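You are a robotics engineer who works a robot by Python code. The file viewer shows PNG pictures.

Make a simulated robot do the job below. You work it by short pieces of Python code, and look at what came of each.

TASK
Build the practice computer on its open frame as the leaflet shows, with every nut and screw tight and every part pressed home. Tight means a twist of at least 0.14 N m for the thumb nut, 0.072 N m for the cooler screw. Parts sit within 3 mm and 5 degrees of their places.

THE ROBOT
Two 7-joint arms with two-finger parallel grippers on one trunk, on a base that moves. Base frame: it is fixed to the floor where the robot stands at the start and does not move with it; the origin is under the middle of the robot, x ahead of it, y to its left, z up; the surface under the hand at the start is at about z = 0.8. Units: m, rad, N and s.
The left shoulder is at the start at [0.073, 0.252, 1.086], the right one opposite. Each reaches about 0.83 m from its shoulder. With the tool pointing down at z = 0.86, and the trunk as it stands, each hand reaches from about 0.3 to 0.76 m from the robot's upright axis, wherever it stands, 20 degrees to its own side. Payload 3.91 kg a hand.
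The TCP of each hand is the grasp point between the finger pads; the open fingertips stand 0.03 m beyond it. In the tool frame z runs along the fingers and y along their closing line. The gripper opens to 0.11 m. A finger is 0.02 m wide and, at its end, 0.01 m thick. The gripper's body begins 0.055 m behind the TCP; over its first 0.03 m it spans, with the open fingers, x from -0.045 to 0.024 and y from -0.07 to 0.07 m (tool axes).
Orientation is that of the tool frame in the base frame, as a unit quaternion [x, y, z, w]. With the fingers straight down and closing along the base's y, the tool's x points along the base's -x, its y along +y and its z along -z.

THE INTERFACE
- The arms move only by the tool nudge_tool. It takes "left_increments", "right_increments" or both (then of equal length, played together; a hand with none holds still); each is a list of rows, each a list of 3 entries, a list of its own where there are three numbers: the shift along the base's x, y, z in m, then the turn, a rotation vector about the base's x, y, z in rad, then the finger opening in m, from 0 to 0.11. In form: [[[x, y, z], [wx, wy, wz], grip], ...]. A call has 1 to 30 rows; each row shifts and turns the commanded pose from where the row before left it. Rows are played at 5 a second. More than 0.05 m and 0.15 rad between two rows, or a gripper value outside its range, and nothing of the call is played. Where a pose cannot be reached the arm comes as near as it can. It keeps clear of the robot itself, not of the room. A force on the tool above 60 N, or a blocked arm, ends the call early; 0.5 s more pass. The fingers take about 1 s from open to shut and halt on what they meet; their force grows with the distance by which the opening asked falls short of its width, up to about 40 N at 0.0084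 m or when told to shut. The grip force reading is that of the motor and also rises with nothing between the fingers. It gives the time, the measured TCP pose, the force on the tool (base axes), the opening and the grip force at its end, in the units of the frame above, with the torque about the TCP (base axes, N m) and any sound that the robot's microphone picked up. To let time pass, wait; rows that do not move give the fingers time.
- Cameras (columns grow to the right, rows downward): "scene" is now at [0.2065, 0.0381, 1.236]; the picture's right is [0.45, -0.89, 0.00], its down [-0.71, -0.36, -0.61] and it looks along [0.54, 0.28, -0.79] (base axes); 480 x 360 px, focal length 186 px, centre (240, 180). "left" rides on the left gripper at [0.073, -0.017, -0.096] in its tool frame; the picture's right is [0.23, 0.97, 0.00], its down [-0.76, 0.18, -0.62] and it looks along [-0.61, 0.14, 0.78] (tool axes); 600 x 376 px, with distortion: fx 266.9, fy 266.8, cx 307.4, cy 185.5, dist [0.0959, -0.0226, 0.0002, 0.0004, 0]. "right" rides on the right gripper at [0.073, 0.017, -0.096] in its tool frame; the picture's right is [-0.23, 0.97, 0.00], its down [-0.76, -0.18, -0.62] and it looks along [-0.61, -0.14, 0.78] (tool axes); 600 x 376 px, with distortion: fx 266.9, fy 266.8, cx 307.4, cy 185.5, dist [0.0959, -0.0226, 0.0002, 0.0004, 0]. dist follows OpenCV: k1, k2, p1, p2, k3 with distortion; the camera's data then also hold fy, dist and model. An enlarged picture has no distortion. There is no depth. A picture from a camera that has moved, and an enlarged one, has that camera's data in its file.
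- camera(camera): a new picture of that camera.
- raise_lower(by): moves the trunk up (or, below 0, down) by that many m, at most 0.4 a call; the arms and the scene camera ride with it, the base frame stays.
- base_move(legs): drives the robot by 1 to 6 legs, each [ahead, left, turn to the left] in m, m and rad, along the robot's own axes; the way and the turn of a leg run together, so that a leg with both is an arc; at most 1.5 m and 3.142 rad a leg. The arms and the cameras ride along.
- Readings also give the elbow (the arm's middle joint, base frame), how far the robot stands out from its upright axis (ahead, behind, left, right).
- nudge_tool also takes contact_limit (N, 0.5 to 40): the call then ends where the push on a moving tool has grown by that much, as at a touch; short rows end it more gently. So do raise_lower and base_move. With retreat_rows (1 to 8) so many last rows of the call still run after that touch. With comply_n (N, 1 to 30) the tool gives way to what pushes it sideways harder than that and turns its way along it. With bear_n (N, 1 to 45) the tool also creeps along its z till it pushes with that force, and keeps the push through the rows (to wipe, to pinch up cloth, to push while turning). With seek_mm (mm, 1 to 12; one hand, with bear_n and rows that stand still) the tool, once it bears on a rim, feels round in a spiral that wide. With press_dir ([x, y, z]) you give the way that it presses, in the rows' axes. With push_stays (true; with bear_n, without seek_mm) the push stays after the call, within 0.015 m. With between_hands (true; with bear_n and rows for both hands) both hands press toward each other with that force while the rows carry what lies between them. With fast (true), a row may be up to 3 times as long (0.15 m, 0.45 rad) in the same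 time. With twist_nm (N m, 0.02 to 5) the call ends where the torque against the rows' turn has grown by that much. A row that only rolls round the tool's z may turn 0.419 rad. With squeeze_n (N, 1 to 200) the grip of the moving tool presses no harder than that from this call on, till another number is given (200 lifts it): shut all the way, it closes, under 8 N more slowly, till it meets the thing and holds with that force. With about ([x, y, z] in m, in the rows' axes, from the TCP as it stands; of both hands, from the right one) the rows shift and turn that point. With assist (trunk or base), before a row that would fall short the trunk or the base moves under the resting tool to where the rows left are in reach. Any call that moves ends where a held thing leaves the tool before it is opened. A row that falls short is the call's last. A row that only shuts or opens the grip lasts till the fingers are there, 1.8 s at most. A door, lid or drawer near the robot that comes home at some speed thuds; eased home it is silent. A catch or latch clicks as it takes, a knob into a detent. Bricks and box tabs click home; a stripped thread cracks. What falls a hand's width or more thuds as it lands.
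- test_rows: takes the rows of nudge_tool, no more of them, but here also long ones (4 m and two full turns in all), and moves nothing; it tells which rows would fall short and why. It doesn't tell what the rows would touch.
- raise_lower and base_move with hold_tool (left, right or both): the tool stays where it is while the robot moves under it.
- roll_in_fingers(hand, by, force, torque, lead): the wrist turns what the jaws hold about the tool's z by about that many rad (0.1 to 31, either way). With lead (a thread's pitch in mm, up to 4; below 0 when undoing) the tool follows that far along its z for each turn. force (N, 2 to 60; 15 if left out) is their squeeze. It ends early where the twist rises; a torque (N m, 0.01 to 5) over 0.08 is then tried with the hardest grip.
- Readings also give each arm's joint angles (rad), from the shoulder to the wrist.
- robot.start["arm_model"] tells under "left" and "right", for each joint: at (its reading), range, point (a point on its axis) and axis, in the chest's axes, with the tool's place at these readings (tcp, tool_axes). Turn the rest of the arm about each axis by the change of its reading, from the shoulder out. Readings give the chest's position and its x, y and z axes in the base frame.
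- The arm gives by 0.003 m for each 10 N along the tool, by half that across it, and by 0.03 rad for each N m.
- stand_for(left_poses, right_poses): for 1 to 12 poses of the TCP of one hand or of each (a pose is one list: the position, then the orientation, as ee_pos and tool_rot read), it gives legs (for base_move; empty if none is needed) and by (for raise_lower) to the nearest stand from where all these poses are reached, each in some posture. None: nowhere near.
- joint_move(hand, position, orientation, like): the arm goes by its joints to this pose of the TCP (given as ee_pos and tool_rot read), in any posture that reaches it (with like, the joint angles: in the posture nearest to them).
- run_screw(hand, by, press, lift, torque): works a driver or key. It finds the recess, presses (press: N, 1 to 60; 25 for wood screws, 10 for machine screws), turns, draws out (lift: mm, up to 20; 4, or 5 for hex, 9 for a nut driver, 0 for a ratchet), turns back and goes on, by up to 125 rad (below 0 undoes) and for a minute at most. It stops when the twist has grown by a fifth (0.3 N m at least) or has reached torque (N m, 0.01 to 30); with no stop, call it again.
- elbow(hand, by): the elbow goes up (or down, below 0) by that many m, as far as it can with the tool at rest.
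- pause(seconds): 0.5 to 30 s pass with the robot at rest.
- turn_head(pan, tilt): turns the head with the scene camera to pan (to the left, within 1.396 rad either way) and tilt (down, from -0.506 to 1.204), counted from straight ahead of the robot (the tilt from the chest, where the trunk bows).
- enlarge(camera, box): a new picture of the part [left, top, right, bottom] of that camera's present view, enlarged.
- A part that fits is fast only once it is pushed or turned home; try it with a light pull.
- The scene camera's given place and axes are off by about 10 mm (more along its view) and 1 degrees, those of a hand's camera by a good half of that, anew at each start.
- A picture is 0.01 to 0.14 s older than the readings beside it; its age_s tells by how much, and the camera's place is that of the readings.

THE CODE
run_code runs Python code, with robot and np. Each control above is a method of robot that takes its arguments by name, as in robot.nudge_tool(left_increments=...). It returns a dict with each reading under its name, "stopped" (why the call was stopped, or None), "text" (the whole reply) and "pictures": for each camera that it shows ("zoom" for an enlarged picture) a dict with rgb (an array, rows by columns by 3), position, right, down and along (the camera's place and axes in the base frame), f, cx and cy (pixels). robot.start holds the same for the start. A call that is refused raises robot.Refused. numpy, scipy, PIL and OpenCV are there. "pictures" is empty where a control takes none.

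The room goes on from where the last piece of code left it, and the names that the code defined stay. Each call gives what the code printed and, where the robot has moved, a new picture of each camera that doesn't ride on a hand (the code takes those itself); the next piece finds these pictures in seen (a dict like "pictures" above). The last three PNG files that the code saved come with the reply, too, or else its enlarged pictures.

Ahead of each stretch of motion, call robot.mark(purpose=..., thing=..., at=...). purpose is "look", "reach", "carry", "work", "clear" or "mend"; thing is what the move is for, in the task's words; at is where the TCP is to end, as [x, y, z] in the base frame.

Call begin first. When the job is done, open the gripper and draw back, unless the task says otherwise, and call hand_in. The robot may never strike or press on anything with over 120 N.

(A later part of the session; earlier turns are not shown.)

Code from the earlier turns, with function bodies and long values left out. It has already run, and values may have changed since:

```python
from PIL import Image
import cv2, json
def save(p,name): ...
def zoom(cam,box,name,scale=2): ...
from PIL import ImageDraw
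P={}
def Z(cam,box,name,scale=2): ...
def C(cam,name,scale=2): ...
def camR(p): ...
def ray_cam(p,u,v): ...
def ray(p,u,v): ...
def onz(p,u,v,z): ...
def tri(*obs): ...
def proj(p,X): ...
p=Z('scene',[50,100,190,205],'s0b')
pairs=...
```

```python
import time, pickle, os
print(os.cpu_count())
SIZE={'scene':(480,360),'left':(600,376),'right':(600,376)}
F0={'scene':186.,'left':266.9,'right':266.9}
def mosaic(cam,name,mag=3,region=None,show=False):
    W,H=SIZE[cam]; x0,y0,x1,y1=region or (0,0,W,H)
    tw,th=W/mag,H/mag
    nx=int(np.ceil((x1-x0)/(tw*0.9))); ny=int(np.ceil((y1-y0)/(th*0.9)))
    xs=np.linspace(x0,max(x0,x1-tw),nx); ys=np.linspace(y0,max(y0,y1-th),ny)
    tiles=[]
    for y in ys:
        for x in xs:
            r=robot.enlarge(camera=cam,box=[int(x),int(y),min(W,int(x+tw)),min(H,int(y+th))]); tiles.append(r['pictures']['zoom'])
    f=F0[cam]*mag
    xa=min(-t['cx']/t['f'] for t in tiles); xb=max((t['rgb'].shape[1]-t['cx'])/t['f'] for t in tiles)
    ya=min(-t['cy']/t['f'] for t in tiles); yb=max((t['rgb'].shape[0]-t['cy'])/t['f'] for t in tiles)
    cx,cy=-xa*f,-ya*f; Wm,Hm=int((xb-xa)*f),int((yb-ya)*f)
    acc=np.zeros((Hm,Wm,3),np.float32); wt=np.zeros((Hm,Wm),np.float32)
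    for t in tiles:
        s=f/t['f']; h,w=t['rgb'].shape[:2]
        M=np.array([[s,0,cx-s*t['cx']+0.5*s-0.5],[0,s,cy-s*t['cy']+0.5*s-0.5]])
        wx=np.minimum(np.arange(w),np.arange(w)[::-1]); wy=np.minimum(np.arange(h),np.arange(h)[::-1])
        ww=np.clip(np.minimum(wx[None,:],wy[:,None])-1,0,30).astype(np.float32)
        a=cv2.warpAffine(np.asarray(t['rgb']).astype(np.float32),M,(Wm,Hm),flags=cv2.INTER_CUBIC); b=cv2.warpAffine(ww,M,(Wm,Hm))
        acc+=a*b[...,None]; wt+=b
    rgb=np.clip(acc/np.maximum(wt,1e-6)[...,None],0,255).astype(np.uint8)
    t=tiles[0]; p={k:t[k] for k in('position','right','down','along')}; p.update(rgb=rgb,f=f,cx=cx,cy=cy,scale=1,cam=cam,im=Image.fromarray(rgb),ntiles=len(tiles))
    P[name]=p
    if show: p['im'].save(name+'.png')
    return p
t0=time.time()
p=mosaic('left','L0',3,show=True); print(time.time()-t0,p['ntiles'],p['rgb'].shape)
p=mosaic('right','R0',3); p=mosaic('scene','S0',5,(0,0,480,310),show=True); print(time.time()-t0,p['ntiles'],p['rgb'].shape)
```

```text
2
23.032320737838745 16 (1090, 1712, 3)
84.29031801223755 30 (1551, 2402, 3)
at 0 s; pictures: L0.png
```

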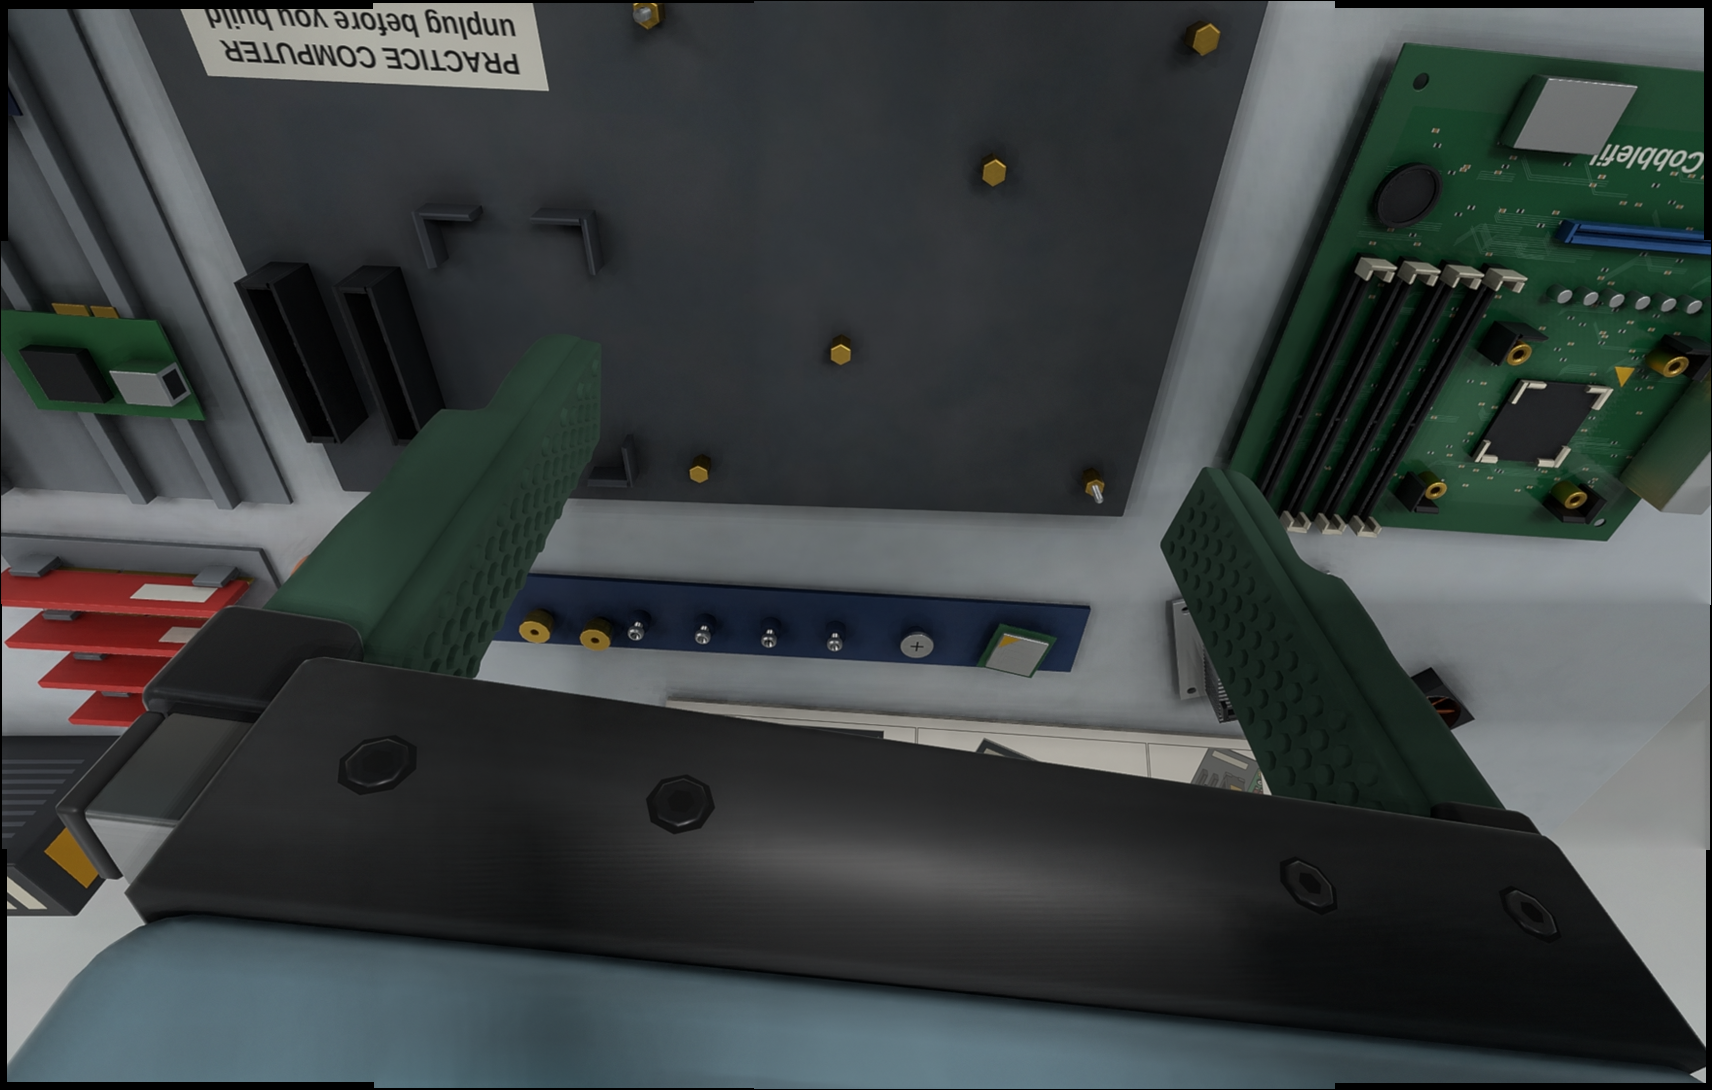

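View /workdir/runs/start0/S0.png

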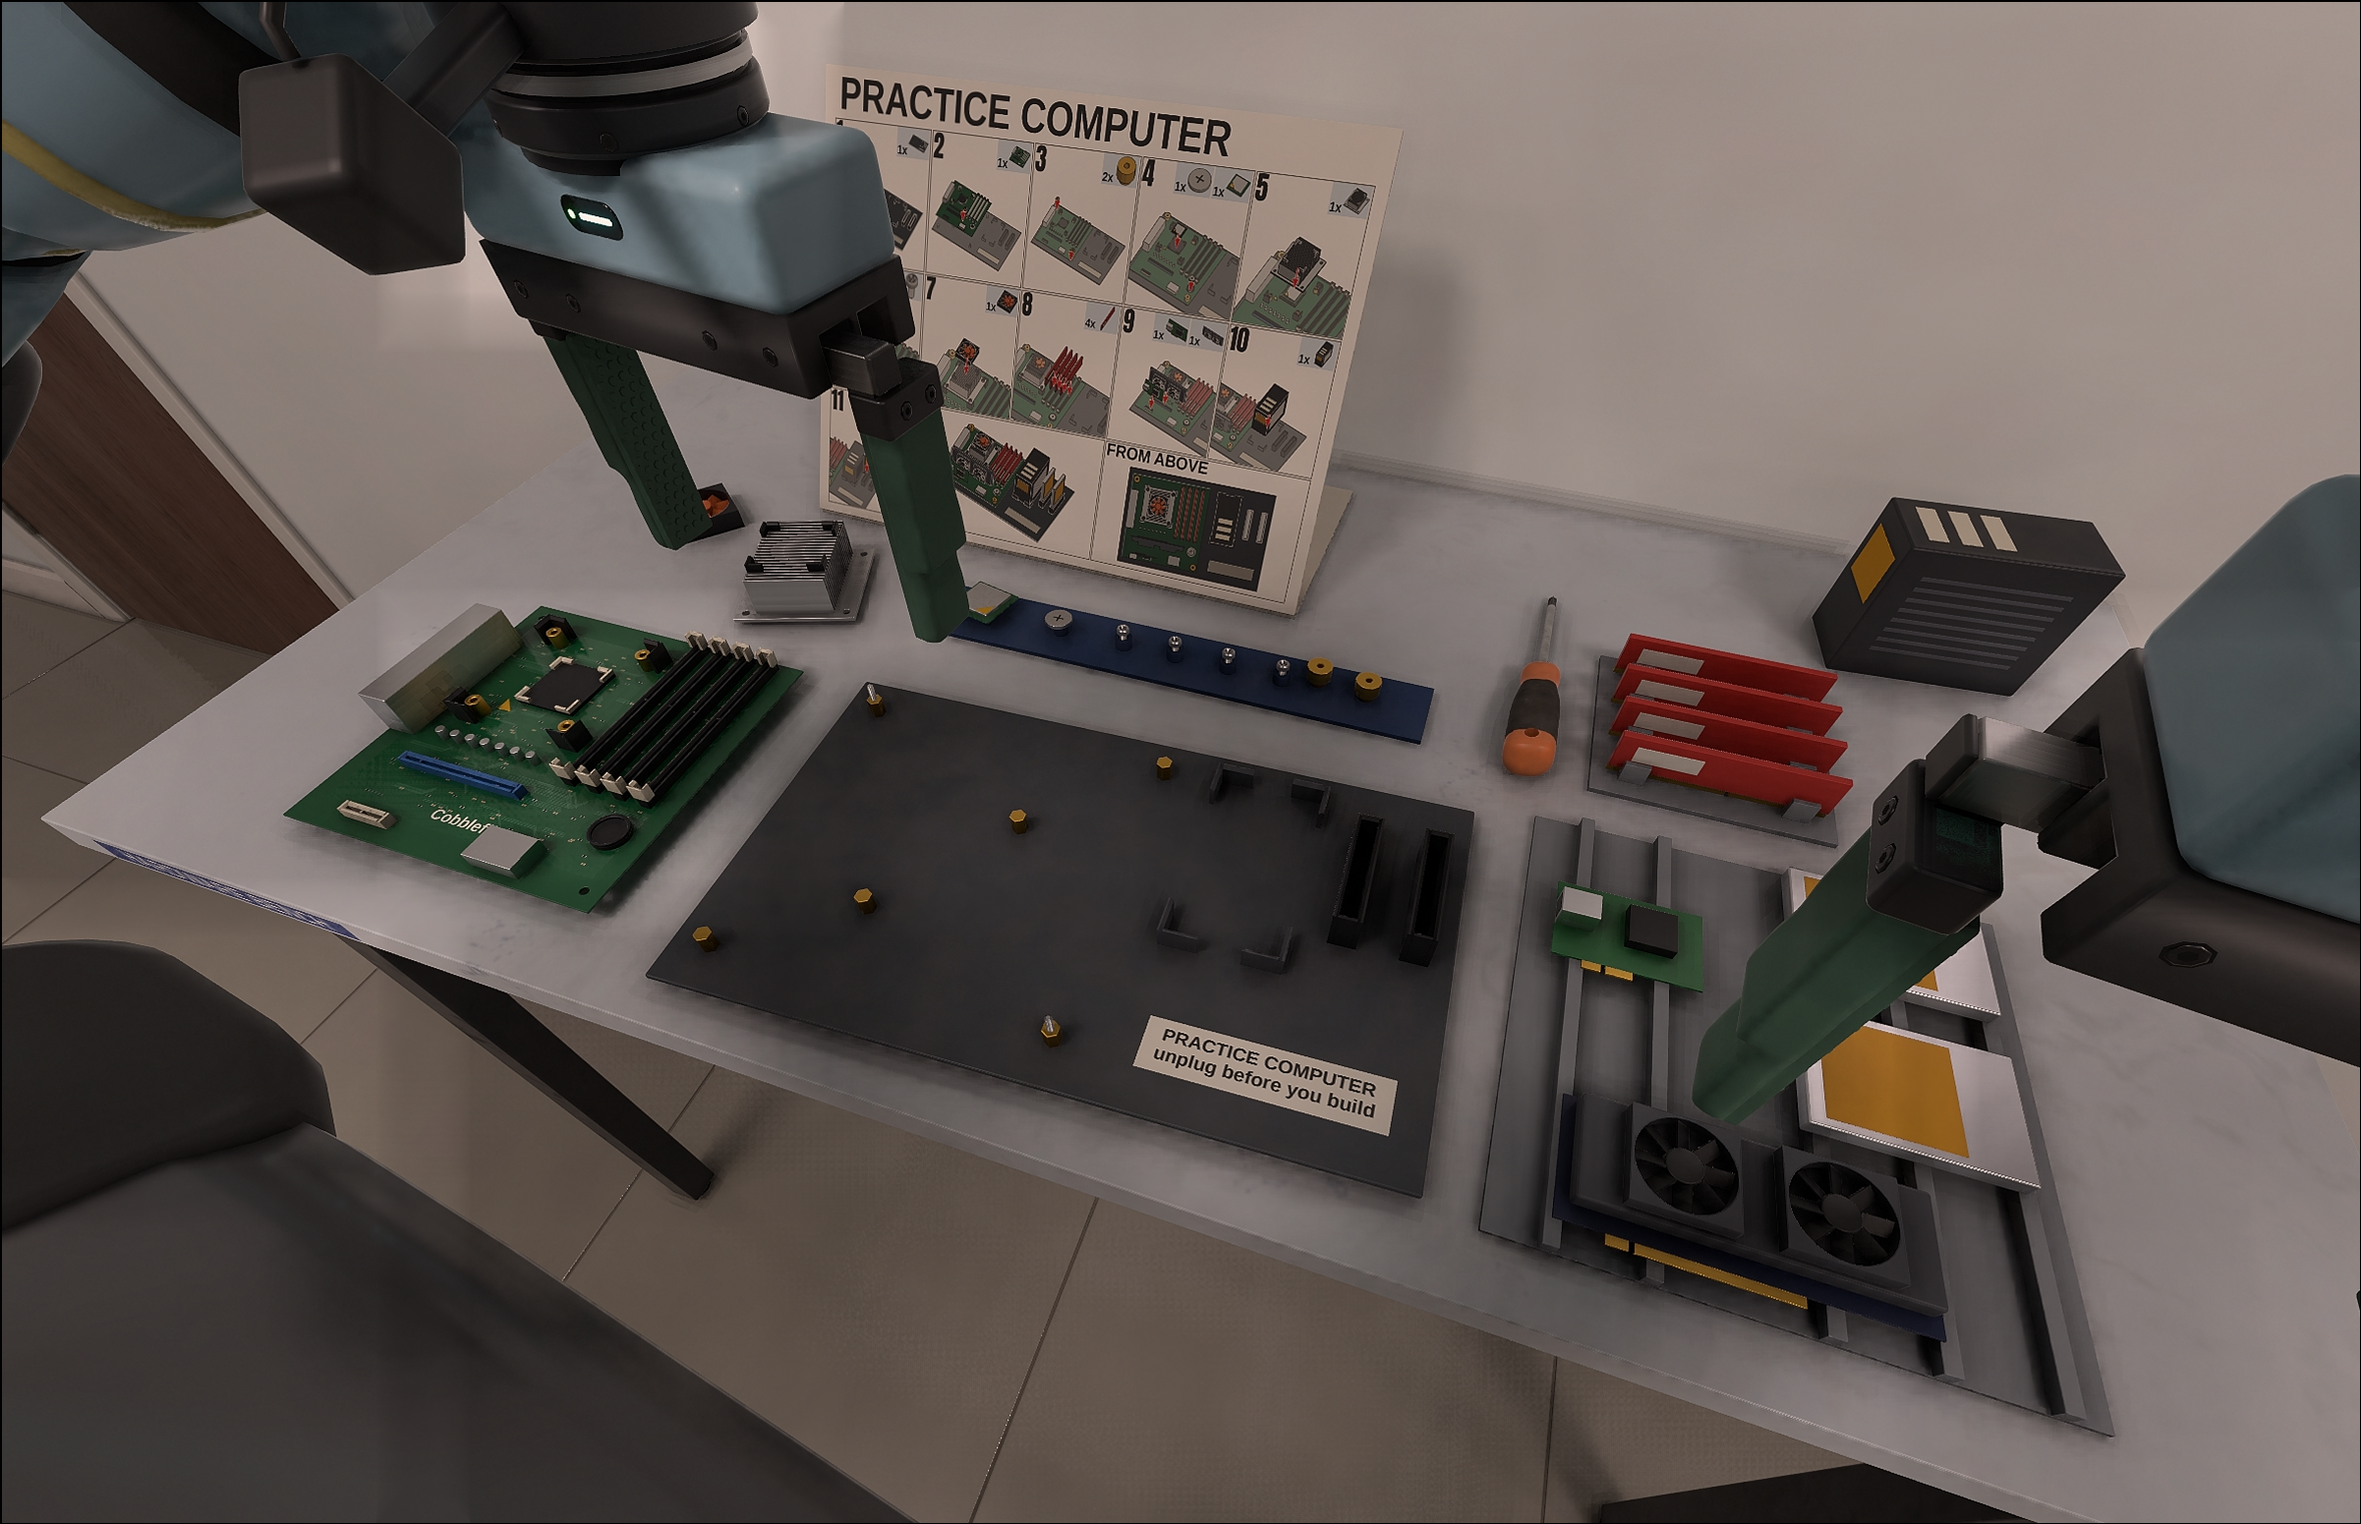

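```python
P['R0']['im'].save('R0.png'); print(os.getcwd(), os.listdir('.'))
```

```text
/workdir/runs/start0 ['now.json', '.link', 'r.png', 'leaf.png', 'l0b.png', '.new', 'a.png', 'R0.png', '.mark', 'c.png', 'l0a.png', '.shown', 'l.png', 'printed.txt', 's0b.png', 's0a.png', 'pics', 'S0.png', 'L0.png', 'b.png']
at 0 s; pictures: R0.png
```

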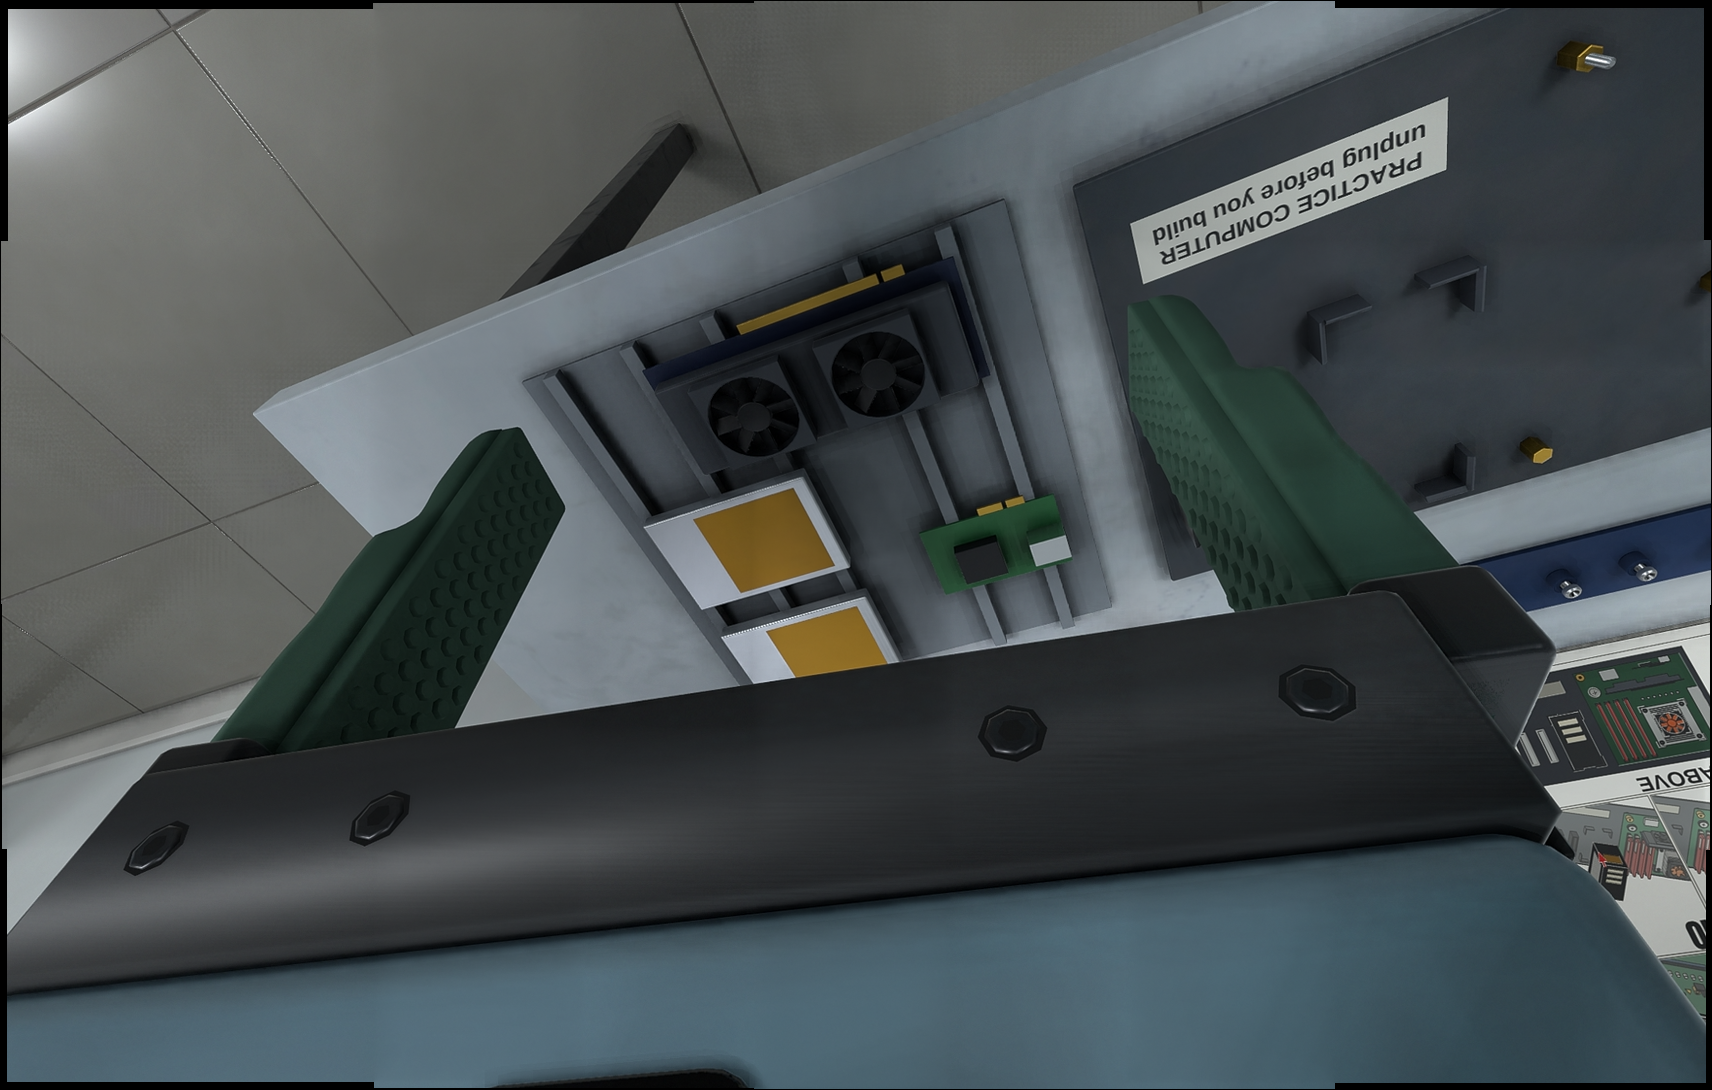

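```python
lib=r'''
import numpy as np, cv2
from scipy.spatial.transform import Rotation as Rot
from scipy.optimize import least_squares
from scipy.sparse import lil_matrix
def nomR(p):
    R=np.array([p['right'],p['down'],p['along']],float).T
    u,s,vt=np.linalg.svd(R); return u@vt
def pose(p,D=None,dv=None):
    if isinstance(p,str): p=P[p]
    d=(D or DELTA)[p['cam']]
    if 'R0' not in p: p['R0']=nomR(p)
    R0=p['R0']
    o=np.array(p['position'],float)+R0@d[:3]; R=R0@Rot.from_rotvec(d[3:]).as_matrix()
    if dv is None: dv=DV.get(p.get('st'))
    if dv is not None: o=o+dv[:3]; R=Rot.from_rotvec(dv[3:]).as_matrix()@R
    return o,R
def ray(p,u,v):
    if isinstance(p,str): p=P[p]
    o,R=pose(p); d=R@ray_cam(p,u,v); return o,d/np.linalg.norm(d)
def proj(p,X):
    if isinstance(p,str): p=P[p]
    o,R=pose(p); X=np.array(X,float); c=(X-o)@R; x,y=c[...,0]/c[...,2],c[...,1]/c[...,2]
    if p.get('dist') is not None:
        k1,k2,p1,p2,k3=p['dist']; r2=x*x+y*y; k=1+k1*r2+k2*r2*r2+k3*r2**3
        x,y=x*k+2*p1*x*y+p2*(r2+2*x*x), y*k+p1*(r2+2*y*y)+2*p2*x*y
    return np.stack([x*p['f']+p['cx'],y*p.get('fy',p['f'])+p['cy']],-1)*p['scale']
def BA(sig_t=0.0003,sig_r=0.0007,verbose=True):
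    cams=['scene','left','right']
    cnt={}
    for (v,l) in OBS: cnt[l]=cnt.get(l,0)+1
    obs=[(v,l) for (v,l) in OBS if cnt[l]>=2]
    lms=sorted({l for v,l in obs}); sts=sorted({P[v]['st'] for v,l in obs})
    for l in lms:
        if l not in LM: LM[l]=tri(*[(v,*OBS[(v,l)][:2]) for (v,k) in obs if k==l])[0]
    groups=[[l for l in g if l in lms] for g in LEVEL]; groups=[g for g in groups if len(g)>1]
    li={l:i for i,l in enumerate(lms)}; si={s:i for i,s in enumerate(sts)}
    n0=18; n1=n0+6*len(sts); n2=n1+3*len(lms)
    x0=np.concatenate([DELTA[c] for c in cams]+[DV.get(s,np.zeros(6)) for s in sts]+[LM[l] for l in lms]+[GS])
    rc=np.array([ray_cam(P[v],*OBS[(v,l)][:2]) for v,l in obs]); rc/=np.linalg.norm(rc,axis=1)[:,None]
    sg=np.array([OBS[k][2] for k in obs]); ol=np.array([li[l] for v,l in obs]); views=sorted({v for v,l in obs}); ov=np.array([views.index(v) for v,l in obs])
    def res(x):
        D={c:x[6*i:6*i+6] for i,c in enumerate(cams)}; X=x[n1:n2].reshape(-1,3)
        ps=[pose(P[v],D,x[n0+6*si[P[v]['st']]:][:6]) for v in views]
        O=np.array([a for a,b in ps])[ov]; R=np.array([b for a,b in ps])[ov]
        c=np.einsum('ni,nij->nj',X[ol]-O,R); c/=np.linalg.norm(c,axis=1)[:,None]
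        r=[((c-rc)/sg[:,None]).ravel()]
        for k in cams:
            s=(0.012,0.018) if k=='scene' else (0.007,0.011)
            r.append(D[k][:3]/s[0]); r.append(D[k][3:]/s[1])
        V=x[n0:n1].reshape(-1,6); r.append((V[:,:3]/sig_t).ravel()); r.append((V[:,3:]/sig_r).ravel())
        for g in groups:
            z=X[[li[l] for l in g],2]; r.append((z-z.mean())/0.0002)
        gs=x[n2:]
        for (v,hand,k,u,w,sig) in GOBS:
            pt=np.array([gs[0],[-gs[2],-gs[3],gs[3],gs[2]][k],gs[1]]); tp,tR=TOOL[(P[v]['st'].split(':')[0],hand)]
            o,R=pose(P[v],D,np.zeros(6)); c=(tp+tR@pt-o)@R; c/=np.linalg.norm(c); q=ray_cam(P[v],u,w); r.append((c-q/np.linalg.norm(q))/sig)
        for f in EXTRA: r.append(np.atleast_1d(f({l:X[li[l]] for l in lms},D)))
        return np.concatenate(r)
    s=least_squares(res,x0,loss='soft_l1',f_scale=2,x_scale=0.001,max_nfev=40); x=s.x
    for i,c in enumerate(cams): DELTA[c]=x[6*i:6*i+6].copy()
    for k,i in si.items(): DV[k]=x[n0+6*i:n0+6*i+6].copy()
    for l,i in li.items(): LM[l]=x[n1+3*i:n1+3*i+3].copy()
    GS[:]=x[n2:]
    r=res(x)[:3*len(obs)].reshape(-1,3); e=np.linalg.norm(r,axis=1)
    cov=np.linalg.pinv(s.jac.T@s.jac); sd=np.sqrt(np.diag(cov))
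    if verbose:
        print('n',len(obs),'rms',np.sqrt((e**2).mean()).round(2),'worst',[(obs[i],e[i].round(1)) for i in np.argsort(-e)[:5]])
        for i,c in enumerate(cams): print(c,(DELTA[c]*1000).round(1),'+-',(sd[6*i:6*i+6]*1000).round(1))
        print('GS',GS)
    return dict(zip(obs,e)),{l:sd[n1+3*i:n1+3*i+3] for l,i in li.items()}
'''
DELTA={c:np.zeros(6) for c in SIZE}; DV={}; OBS={}; LM={}; LEVEL=[]; GOBS=[]; EXTRA=[]; TOOL={}; GS=np.array([0.024,-0.065,0.055,0.03])
exec(lib)
for n in P: P[n]['st']='0:'+P[n]['cam']
for h in('left','right'): TOOL[('0',h)]=(np.array(robot.start[h+'_ee_pos']),Rot.from_quat(robot.start[h+'_tool_rot']).as_matrix())
k=2402/2385
T={'so_nl':((709,943),(1206,39),None),'so_m1':((872,905),(994,172),None),'so_m2':((1029,825),(841,354),None),'so_fr':((1176,770),(699,473),(1542,454)),
'lab_fl':((1163,1026),(549,90),(1446,169)),'lab_fr':((1411,1091),(208,75),(1143,283)),'lab_nl':((1145,1077),None,(1448,98)),'lab_nr':((1403,1147),None,(1131,224)),
'fr_fl':((872,689),(1122,516),None),'fr_nr':((1436,1207),None,(1074,186)),'fr_fr':((1489,820),(343,491),(1172,579)),
'b_hole_nr':((590,900),(1421,81),None),'b_nr':((594,921),(1405,43),None),'b_fl':((547,612),(1607,541),None),
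'b_post_fl':((559,637),(1576,498),None),'b_post_fr':((647,661),(1436,490),None),'b_post_nl':((478,706),(1674,365),None),'b_post_nr':((571,733),(1520,353),None),
'nut1':((1334,673),(595,640),None),'nut2':((1383,688),(535,632),None),'bat':((1069,624),(917,646),None),
'nic_nl':((1567,961),(159,320),(1055,495)),'nic_nr':((1720,1002),None,(920,533)),'nic_fl':((1575,891),(205,420),None),'nic_fr':((1719,926),(39,408),(945,594)),
'd1_nr':((1990,1169),None,(694,518)),'d1_nl':((1843,1130),None,(794,488)),'d1_fr':((1969,1060),None,(742,592)),
'tr_nl':((1494,1243),None,(1004,199)),'tr_nr':((2136,1449),None,(523,380)),'tr_fl':((1551,825),(293,503),(1112,607))}
for l,(s,a,b) in T.items():
    OBS[('S0',l)]=(s[0]*k,s[1]*k,0.0012)
    if a: OBS[('L0',l)]=(*a,0.0012)
    if b: OBS[('R0',l)]=(*b,0.0012)
LEVEL=[['so_nl','so_m1','so_m2','so_fr'],['lab_fl','lab_fr','lab_nl','lab_nr','fr_fl','fr_nr','fr_fr'],['b_hole_nr','b_nr','b_fl'],['b_post_fl','b_post_fr','b_post_nl','b_post_nr'],['nut1','nut2'],['nic_nl','nic_nr','nic_fl','nic_fr'],['d1_nr','d1_nl','d1_fr'],['tr_nl','tr_nr','tr_fl']]
for i,(u,v) in enumerate([(377,765),(680,803),(1308,885),(1531,914)]): GOBS.append(('L0','left',i,u,v,0.005))
for i,(u,v) in enumerate([(156,848),(380,818),(1012,733),(1317,692)]): GOBS.append(('R0','right',i,u,v,0.005))
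for i,(u,v) in enumerate([(778,360),(717,344),(579,306),(527,292)]): GOBS.append(('S0','left',i,u*k,v*k,0.003))
e,sd=BA()
for l in T: print(l,LM[l],(sd[l]*1000).round(1))
```

```text
n 69 rms 1.99 worst [(('R0', 'd1_nl'), np.float64(7.0)), (('R0', 'd1_fr'), np.float64(5.7)), (('S0', 'd1_nl'), np.float64(5.3)), (('S0', 'd1_nr'), np.float64(4.9)), (('S0', 'tr_nr'), np.float64(4.9))]
scene [22.3 10.4 13.4 11.3 -1.3 -7.8] +- [3.1 5.6 5.5 4.7 3.2 3.3]
left [ -7.  -11.3   6.9  -6.6  10.2   2.1] +- [1.4 5.7 5.6 5.2 3.3 3.3]
right [ 10.9  -6.8   8.9 -19.8  -1.7 -16.4] +- [1.5 5.7 5.6 5.1 3.5 3. ]
GS [ 0.0209 -0.0493  0.0468  0.0258]
so_nl [0.3552 0.3907 0.7976] [6.1 1.9 6.1]
so_m1 [0.4181 0.3281 0.7976] [6.1 1.6 6.1]
so_m2 [0.5119 0.2833 0.7976] [6.3 1.5 6.1]
so_fr [0.5954 0.2243 0.7975] [6.6 1.4 6.1]
lab_fl [0.4326 0.1466 0.7844] [6.2 1.1 6.2]
lab_fr [0.4579 0.0156 0.7844] [6.3 1.2 6.2]
lab_nl [0.4022 0.1406 0.7844] [6.2 1.2 6.2]
lab_nr [0.4274 0.0097 0.7844] [6.2 1.2 6.2]
fr_fl [0.5798 0.4625 0.7844] [6.7 3.1 6.2]
fr_nr [ 0.4055 -0.0146  0.7844] [6.2 1.2 6.2]
fr_fr [0.661  0.0328 0.7844] [7.1 1.4 6.2]
b_hole_nr [0.3487 0.4838 0.789 ] [6.1 2.9 6.4]
b_nr [0.3389 0.4694 0.789 ] [6.1 2.7 6.4]
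b_fl [0.5303 0.7435 0.789 ] [6.8 6.3 6.4]
b_post_fl [0.5001 0.68   0.8067] [6.7 6.4 6.9]
b_post_fr [0.5118 0.6034 0.8067] [6.7 5.3 6.9]
b_post_nl [0.4237 0.6656 0.8067] [6.3 6.  6.9]
b_post_nr [0.4349 0.5897 0.8067] [6.3 5.  6.9]
nut1 [0.7388 0.173  0.7953] [7.1 1.6 6.3]
nut2 [0.7398 0.1364 0.7953] [7.1 1.5 6.3]
bat [0.6976 0.3714 0.7966] [7.3 2.5 6.6]
nic_nl [ 0.5769 -0.0362  0.7831] [6.7 1.4 6.3]
nic_nr [ 0.5896 -0.1188  0.783 ] [6.8 1.8 6.3]
nic_fl [ 0.6302 -0.0291  0.7831] [6.9 1.5 6.3]
nic_fr [ 0.6434 -0.1112  0.783 ] [7.1 1.8 6.3]
d1_nr [ 0.5988 -0.2853  0.7162] [14.5  9.4 18.2]
d1_nl [ 0.5866 -0.2101  0.7162] [13.9  7.  18.2]
d1_fr [ 0.6733 -0.2768  0.7162] [17.1  9.8 18.2]
tr_nl [ 0.4081 -0.0453  0.7714] [6.2 1.3 6.4]
tr_nr [ 0.4486 -0.313   0.7714] [6.4 3.3 6.4]
tr_fl [ 0.6894 -0.0048  0.7715] [7.2 1.5 6.4]
at 0 s; pictures: none, as the robot has not moved
```

```python
G_all=list(GOBS); GOBS[:]=[]
LM.clear(); DV.clear()
for c in DELTA: DELTA[c][:]=0
e,sd=BA()
for l in T: print(l,LM[l],[round(float(e[(v,l)]),1) for v in('S0','L0','R0') if (v,l) in e])
for (v,hand,kk,u,w,sig) in G_all:
    tp,tR=TOOL[('0',hand)]; o,d=ray(v,u,w); o=tR.T@(o-tp); d=tR.T@d; print(v,kk,o+d*(0.024-o[0])/d[0])
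```

```text
n 69 rms 2.4 worst [(('R0', 'd1_nl'), np.float64(7.6)), (('S0', 'tr_nr'), np.float64(7.2)), (('R0', 'd1_fr'), np.float64(6.5)), (('S0', 'd1_nl'), np.float64(6.4)), (('S0', 'd1_nr'), np.float64(5.2))]
scene [23.3  9.6  3.4  6.2 -7.4 -9.7] +- [5.6 5.9 5.8 5.7 6.7 7.3]
left [ -1.2 -11.2   1.9  -3.7  13.   -4.5] +- [6.7 6.3 5.2 6.1 6.7 7.6]
right [  6.6  -1.    0.4 -10.4  -3.5 -25.2] +- [7.3 5.6 4.9 6.2 7.4 8.3]
GS [ 0.0209 -0.0493  0.0468  0.0258]
so_nl [0.3494 0.3975 0.7942] [2.1, 0.9]
so_m1 [0.4141 0.334  0.7941] [1.3, 0.6]
so_m2 [0.5102 0.2888 0.7941] [0.7, 0.4]
so_fr [0.5957 0.2289 0.794 ] [1.7, 0.8, 4.6]
lab_fl [0.4305 0.1485 0.7795] [0.3, 0.1, 0.5]
lab_fr [0.4573 0.014  0.7794] [0.2, 0.9, 0.9]
lab_nl [0.3994 0.1426 0.7795] [1.0, 1.0]
lab_nr [0.4261 0.0078 0.7795] [1.2, 1.0]
fr_fl [0.5785 0.4726 0.7795] [3.7, 1.7]
fr_nr [ 0.4037 -0.0174  0.7795] [1.4, 1.1]
fr_fr [0.6651 0.033  0.7794] [1.1, 1.1, 2.7]
b_hole_nr [0.3417 0.4887 0.7909] [0.7, 0.6]
b_nr [0.3319 0.4741 0.7909] [0.7, 0.6]
b_fl [0.5221 0.7494 0.7909] [1.6, 0.8]
b_post_fl [0.489  0.6767 0.8158] [0.9, 0.6]
b_post_fr [0.5011 0.6015 0.8158] [1.4, 0.7]
b_post_nl [0.4139 0.6625 0.8158] [0.6, 0.4]
b_post_nr [0.4256 0.588  0.8158] [2.3, 0.9]
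nut1 [0.7455 0.1774 0.7886] [0.2, 0.3]
nut2 [0.7468 0.1398 0.7886] [0.5, 0.2]
bat [0.6994 0.3795 0.7923] [0.7, 1.2]
nic_nl [ 0.5806 -0.039   0.7765] [0.5, 1.3, 2.5]
nic_nr [ 0.5946 -0.124   0.7765] [2.4, 1.8]
nic_fl [ 0.6352 -0.0313  0.7765] [1.1, 1.2]
nic_fr [ 0.6495 -0.1159  0.7765] [2.7, 1.0, 2.9]
d1_nr [ 0.6203 -0.3075  0.6855] [5.2, 3.2]
d1_nl [ 0.6065 -0.2263  0.6855] [6.4, 7.6]
d1_fr [ 0.7    -0.2979  0.6855] [3.3, 6.5]
tr_nl [ 0.406  -0.0491  0.7675] [0.1, 0.2]
tr_nr [ 0.4497 -0.325   0.7675] [7.2, 4.9]
tr_fl [ 0.693  -0.0056  0.7675] [2.5, 1.8, 1.3]
L0 0 [ 0.024  -0.0418 -0.0523]
L0 1 [ 0.024  -0.0206 -0.0522]
L0 2 [ 0.024   0.0323 -0.0523]
L0 3 [ 0.024   0.0546 -0.0523]
R0 0 [ 0.024  -0.0485 -0.0613]
R0 1 [ 0.024  -0.0279 -0.0608]
R0 2 [ 0.024   0.022  -0.0596]
R0 3 [ 0.024   0.0426 -0.0591]
S0 0 [ 0.024  -0.0462 -0.0546]
S0 1 [ 0.024  -0.0242 -0.0545]
S0 2 [ 0.024   0.0296 -0.0549]
S0 3 [ 0.024   0.0517 -0.0549]
at 0 s; pictures: none, as the robot has not moved
```

```python
def sheet(items,name='a.png',r=20,mag=3,cols=10):
    n=len(items); rows=(n+cols-1)//cols; s=2*r*mag
    S=Image.new('RGB',(cols*s,rows*s)); d=ImageDraw.Draw(S)
    for i,(v,lab,u,w) in enumerate(items):
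        im=P[v]['im'].transform((s,s),Image.AFFINE,(1/mag,0,u-r,0,1/mag,w-r),Image.BICUBIC)
        im=im.point(lambda a:int(255*(a/255)**0.7))
        x,y=(i%cols)*s,(i//cols)*s; S.paste(im,(x,y))
        for a,b in(((-8,0),(-3,0)),((3,0),(8,0)),((0,-8),(0,-3)),((0,3),(0,8))): d.line([x+s/2+a[0],y+s/2+a[1],x+s/2+b[0],y+s/2+b[1]],fill=(255,0,0))
        d.text((x+2,y+2),v+' '+lab,fill=(255,255,0))
    S.save(name)
sheet([(v,l,o[0],o[1]) for (v,l),o in OBS.items()])
```

```text
at 0 s; pictures: a.png
```

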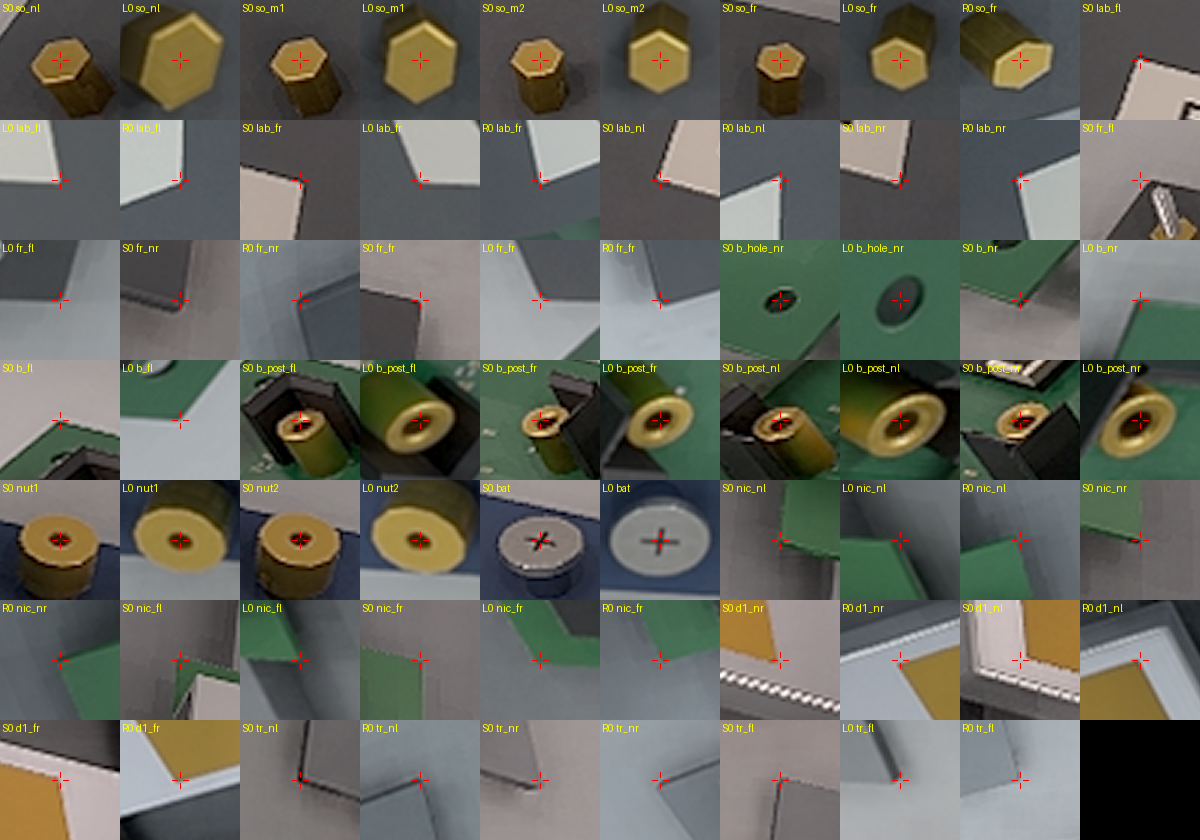

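```python
lib2=r'''
def BA(sig_t=0.0003,sig_r=0.0007,sig_f=1e-5,verbose=True,iters=25):
    cams=['scene','left','right']
    cnt={}
    for (v,l) in OBS: cnt[l]=cnt.get(l,0)+1
    obs=[(v,l) for (v,l) in OBS if cnt[l]>=2]
    lms=sorted({l for v,l in obs}); sts=sorted({P[v]['st'] for v,l in obs})
    for l in lms:
        if l not in LM: LM[l]=tri(*[(v,*OBS[(v,l)][:2]) for (v,k) in obs if k==l])[0]
    groups=[[l for l in g if l in lms] for g in LEVEL]; groups=[g for g in groups if len(g)>1]
    li={l:i for i,l in enumerate(lms)}; si={s:i for i,s in enumerate(sts)}
    n0=21; n1=n0+6*len(sts); n2=n1+3*len(lms)
    x0=np.concatenate([DELTA[c] for c in cams]+[[FS[c] for c in cams]]+[DV.get(s,np.zeros(6)) for s in sts]+[LM[l] for l in lms]+[GS])
    rc0=np.array([ray_cam0(P[v],*OBS[(v,l)][:2]) for v,l in obs]); oc=np.array([cams.index(P[v]['cam']) for v,l in obs])
    sg=np.array([OBS[k][2] for k in obs]); ol=np.array([li[l] for v,l in obs]); os_=np.array([si[P[v]['st']] for v,l in obs])
    for v,l in obs:
        if 'R0' not in P[v]: P[v]['R0']=nomR(P[v])
    O0=np.array([P[v]['position'] for v,l in obs],float); R0=np.array([P[v]['R0'] for v,l in obs])
    gi=[np.array([li[l] for l in g]) for g in groups]
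    def res(x):
        Dm=x[:18].reshape(3,6); D={c:Dm[i] for i,c in enumerate(cams)}; X=x[n1:n2].reshape(-1,3); V=x[n0:n1].reshape(-1,6)
        O=O0+np.einsum('nij,nj->ni',R0,Dm[oc,:3])+V[os_,:3]
        R=Rot.from_rotvec(V[:,3:]).as_matrix()[os_]@R0@Rot.from_rotvec(Dm[:,3:]).as_matrix()[oc]
        c=np.einsum('ni,nij->nj',X[ol]-O,R); c/=np.linalg.norm(c,axis=1)[:,None]
        rc=rc0.copy(); rc[:,2]=1+x[18:21][oc]; rc/=np.linalg.norm(rc,axis=1)[:,None]
        r=[((c-rc)/sg[:,None]).ravel()]
        for k in cams:
            s=(0.012,0.018) if k=='scene' else (0.007,0.011)
            r.append(D[k][:3]/s[0]); r.append(D[k][3:]/s[1])
        r.append(x[18:21]/sig_f)
        r.append((V[:,:3]/sig_t).ravel()); r.append((V[:,3:]/sig_r).ravel())
        for g in gi:
            z=X[g,2]; r.append((z-z.mean())/0.0002)
        gs=x[n2:]; r.append((gs-np.array([0.024,-0.06,0.048,0.026]))/0.02)
        for (v,hand,k,u,w,sig) in GOBS:
            pt=np.array([gs[0],[-gs[2],-gs[3],gs[3],gs[2]][k],gs[1]]); tp,tR=TOOL[(P[v]['st'].split(':')[0],hand)]
            o,R=pose(P[v],D,np.zeros(6)); c=(tp+tR@pt-o)@R; c/=np.linalg.norm(c); q=ray_cam0(P[v],u,w); q[2]=1+x[18+cams.index(P[v]['cam'])]; r.append((c-q/np.linalg.norm(q))/sig)
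        for f in EXTRA: r.append(np.atleast_1d(f({l:X[li[l]] for l in lms},D)))
        return np.concatenate(r)
    x=x0.copy(); no=3*len(obs)
    for it in range(iters):
        r=res(x); J=np.empty((len(r),len(x)))
        for j in range(len(x)):
            xx=x.copy(); xx[j]+=1e-6; J[:,j]=(res(xx)-r)/1e-6
        e=np.linalg.norm(r[:no].reshape(-1,3),axis=1); w=np.ones(len(r))
        if it>1: w[:no]=np.repeat(1/np.sqrt(1+(e/2.5)**2),3)
        A=J*w[:,None]; H=A.T@A; dx=-np.linalg.solve(H+1e-3*np.eye(len(x)),A.T@(r*w)); x+=dx
        if it>2 and np.abs(dx).max()<1e-5: break
    for i,c in enumerate(cams): DELTA[c]=x[6*i:6*i+6].copy(); FS[c]=x[18+i]
    for k,i in si.items(): DV[k]=x[n0+6*i:n0+6*i+6].copy()
    for l,i in li.items(): LM[l]=x[n1+3*i:n1+3*i+3].copy()
    GS[:]=x[n2:]
    r=res(x)[:no].reshape(-1,3); e=np.linalg.norm(r,axis=1)
    sd=np.sqrt(np.diag(np.linalg.inv(H+1e-3*np.eye(len(x)))))
    if verbose:
        print('it',it,'n',len(obs),'rms',np.sqrt((e**2).mean()).round(2),'worst',[(obs[i],float(e[i].round(1))) for i in np.argsort(-e)[:5]])
        for i,c in enumerate(cams): print(c,(DELTA[c]*1000).round(1),'+-',(sd[6*i:6*i+6]*1000).round(1),'f',round(FS[c],4),round(sd[18+i],4))
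        print('GS',GS)
    return dict(zip(obs,e)),{l:sd[n1+3*i:n1+3*i+3] for l,i in li.items()}
'''
FS={c:0. for c in SIZE}; ray_cam0=ray_cam
exec(lib2)
OBS[('S0','fr_fl')]=(882,694,0.002)
for sf in (1e-5,0.03):
    LM.clear(); DV.clear()
    for c in DELTA: DELTA[c][:]=0; FS[c]=0
    e,sd=BA(sig_f=sf)
    for l in ['so_nl','lab_fl','b_nr','nut1','nic_nl','d1_nr','tr_nl']: print(l,LM[l])
```

```text
it 6 n 69 rms 0.64 worst [(('S0', 'd1_nl'), 1.8), (('R0', 'fr_fr'), 1.7), (('S0', 'tr_nr'), 1.4), (('R0', 'nic_nl'), 1.3), (('S0', 'fr_nr'), 1.2)]
scene [13.7  0.2  0.2 -2.5 10.1  0.4] +- [4.8 5.  5.5 5.  6.  6.1] f 0.0 0.0
left [ 2.4 -1.4 -0.4  6.7 -5.2  8.6] +- [6.5 5.1 5.1 5.7 5.9 6.4] f 0.0 0.0
right [ 2.  -0.1 -1.  -6.1  8.8 -6.2] +- [6.4 4.9 4.8 5.5 6.4 6.4] f -0.0 0.0
GS [ 0.024 -0.06   0.048  0.026]
so_nl [0.3542 0.398  0.8032]
lab_fl [0.4292 0.1492 0.7906]
b_nr [0.3388 0.4788 0.7925]
nut1 [0.7401 0.1717 0.7987]
nic_nl [ 0.5723 -0.0382  0.7906]
d1_nr [ 0.5361 -0.2487  0.8006]
tr_nl [ 0.4019 -0.0462  0.78  ]
it 7 n 69 rms 0.63 worst [(('S0', 'd1_nl'), 1.7), (('R0', 'fr_fr'), 1.7), (('S0', 'tr_nr'), 1.3), (('R0', 'nic_nl'), 1.3), (('S0', 'fr_nr'), 1.2)]
scene [13.3  0.6 -2.6 -1.1 11.3  0.2] +- [4.9 5.  7.2 5.7 6.9 6.3] f 0.0075 0.0113
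left [ 2.7 -1.9 -1.7  4.9 -6.5  8.3] +- [6.5 5.2 5.5 7.8 6.3 6.6] f 0.0073 0.0133
right [ 2.6  0.4  1.2 -5.8  7.9 -6.3] +- [6.4 5.  5.7 6.5 6.7 6.4] f -0.0048 0.0115
GS [ 0.024 -0.06   0.048  0.026]
so_nl [0.3551 0.3978 0.8028]
lab_fl [0.4301 0.1494 0.79  ]
b_nr [0.3399 0.4784 0.7921]
nut1 [0.7412 0.1719 0.798 ]
nic_nl [ 0.5734 -0.038   0.7898]
d1_nr [ 0.5375 -0.2494  0.7993]
tr_nl [ 0.4027 -0.0461  0.7792]
at 0 s; pictures: none, as the robot has not moved
```

```python
GOBS[:]=G_all
for c in FS: FS[c]=0
e,sd=BA()
for l in T: print(l,LM[l],(sd[l]*1000).round(1))
def S(u,v,z): return onz('S0',u*2402/2385,v*2402/2385,z)
zt=LM['tr_nl'][2]-0.003
for n,(u,v,dz) in {'io top nl':(362,704,.045),'io top nr':(391,713,.045),'io top fl':(481,610,.045),'io top fr':(508,616,.045),'io bot nr':(420,741,.01),'io bot fr':(528,650,.01),'b_nl':(287,823,.01),'b_fr':(812,676,.01),
  'cool nl':(741,627,0.003),'cool nr':(865,626,0.003),'cool fr':(884,553,0.003),'fan':(722,510,.015),'cpu':(998,605,.015),'sd tip':(1568,606,.012),'sd end':(1544,770,.012),
  'ram l':(1640,739,.035),'ram r':(1871,790,.035),'psu bl':(1845,674,0),'psu br':(2031,702,0),'psu bl2':(1831,622,0),'table nl':(41,827,0),'leaf r':(1311,620,0),'leaf l':(828,514,0)}.items(): print(n,S(u,v,zt+dz))
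```

```text
it 6 n 69 rms 0.65 worst [(('S0', 'd1_nl'), 1.8), (('R0', 'fr_fr'), 1.6), (('S0', 'tr_nr'), 1.4), (('R0', 'nic_nl'), 1.3), (('S0', 'fr_nr'), 1.3)]
scene [13.5 -2.   4.9 -3.2  8.9 -2.5] +- [2.4 4.3 4.4 4.3 2.8 2.8] f 0.0 0.0
left [-4.9 -4.7 -3.5  6.6 -4.2  5.4] +- [1.1 4.4 4.4 4.8 2.9 2.9] f 0.0 0.0
right [ 9.1 -0.2 -1.3 -6.2 10.3 -9.1] +- [1.1 4.4 4.4 4.5 3.1 2.6] f -0.0 0.0
GS [ 0.0239 -0.0615  0.0457  0.0251]
so_nl [0.3507 0.3836 0.8197] [4.8 1.7 4.9]
so_m1 [0.411  0.3224 0.8197] [4.8 1.4 4.9]
so_m2 [0.501  0.2779 0.8197] [5.  1.3 4.9]
so_fr [0.5811 0.2203 0.8197] [5.2 1.2 4.9]
lab_fl [0.4232 0.1462 0.8077] [4.9 1.  4.9]
lab_fr [0.4469 0.0181 0.8077] [4.9 1.  4.9]
lab_nl [0.3938 0.1407 0.8077] [4.8 1.1 4.9]
lab_nr [0.4176 0.0127 0.8077] [4.9 1.  4.9]
fr_fl [0.5664 0.4476 0.8077] [5.4 2.5 4.9]
fr_nr [ 0.3963 -0.0109  0.8077] [4.8 1.  4.9]
fr_fr [0.6426 0.0339 0.8077] [5.6 1.2 4.9]
b_hole_nr [0.3454 0.4744 0.8095] [4.8 2.5 5.2]
b_nr [0.3358 0.4606 0.8095] [4.8 2.4 5.2]
b_fl [0.5216 0.7175 0.8095] [5.5 5.3 5.2]
b_post_fl [0.4937 0.661  0.8246] [5.4 5.7 5.8]
b_post_fr [0.5046 0.5877 0.8246] [5.4 4.8 5.8]
b_post_nl [0.4201 0.6492 0.8246] [5.1 5.4 5.8]
b_post_nr [0.4304 0.5763 0.8246] [5.  4.5 5.8]
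nut1 [0.7203 0.1686 0.8154] [5.7 1.4 5.1]
nut2 [0.7213 0.133  0.8154] [5.7 1.3 5.1]
bat [0.6821 0.3612 0.8152] [6.  2.2 5.5]
nic_nl [ 0.5605 -0.0325  0.8078] [5.3 1.2 5. ]
nic_nr [ 0.5719 -0.1121  0.8078] [5.4 1.5 5. ]
nic_fl [ 0.612  -0.026   0.8078] [5.5 1.3 5. ]
nic_fr [ 0.6235 -0.1051  0.8078] [5.6 1.5 5. ]
d1_nr [ 0.5264 -0.2337  0.8177] [6.1 2.9 6.5]
d1_nl [ 0.5178 -0.1724  0.8177] [6.  2.2 6.5]
d1_fr [ 0.5858 -0.2253  0.8177] [6.7 2.9 6.5]
tr_nl [ 0.3977 -0.0407  0.7977] [4.8 1.1 5.1]
tr_nr [ 0.4351 -0.298   0.7977] [5.  2.5 5.1]
tr_fl [ 0.6671 -0.0016  0.7977] [5.7 1.3 5.1]
io top nl [0.3809 0.6924 0.8397]
io top nr [0.3837 0.6688 0.8397]
io top fl [0.4808 0.7103 0.8397]
io top fr [0.4847 0.6881 0.8397]
io bot nr [0.3894 0.6839 0.8047]
io bot fr [0.4876 0.7002 0.8047]
b_nl [0.3045 0.6907 0.8047]
b_fr [0.5594 0.4995 0.8047]
cool nl [0.5845 0.5926 0.7977]
cool nr [0.6285 0.5108 0.7977]
cool fr [0.7124 0.559  0.7977]
fan [0.6864 0.7036 0.8097]
cpu [0.6836 0.4253 0.8097]
sd tip [0.8872 0.0414 0.8067]
sd end [0.7031 0.0145 0.8067]
ram l [ 0.7325 -0.0323  0.8297]
ram r [ 0.7515 -0.1659  0.8297]
psu bl [ 0.9179 -0.1593  0.7947]
psu br [ 0.9464 -0.2811  0.7947]
psu bl2 [ 0.9805 -0.1453  0.7947]
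table nl [0.235  0.8377 0.7947]
leaf r [0.7958 0.2147 0.7947]
leaf l [0.7405 0.6424 0.7947]
at 0 s; pictures: none, as the robot has not moved
```

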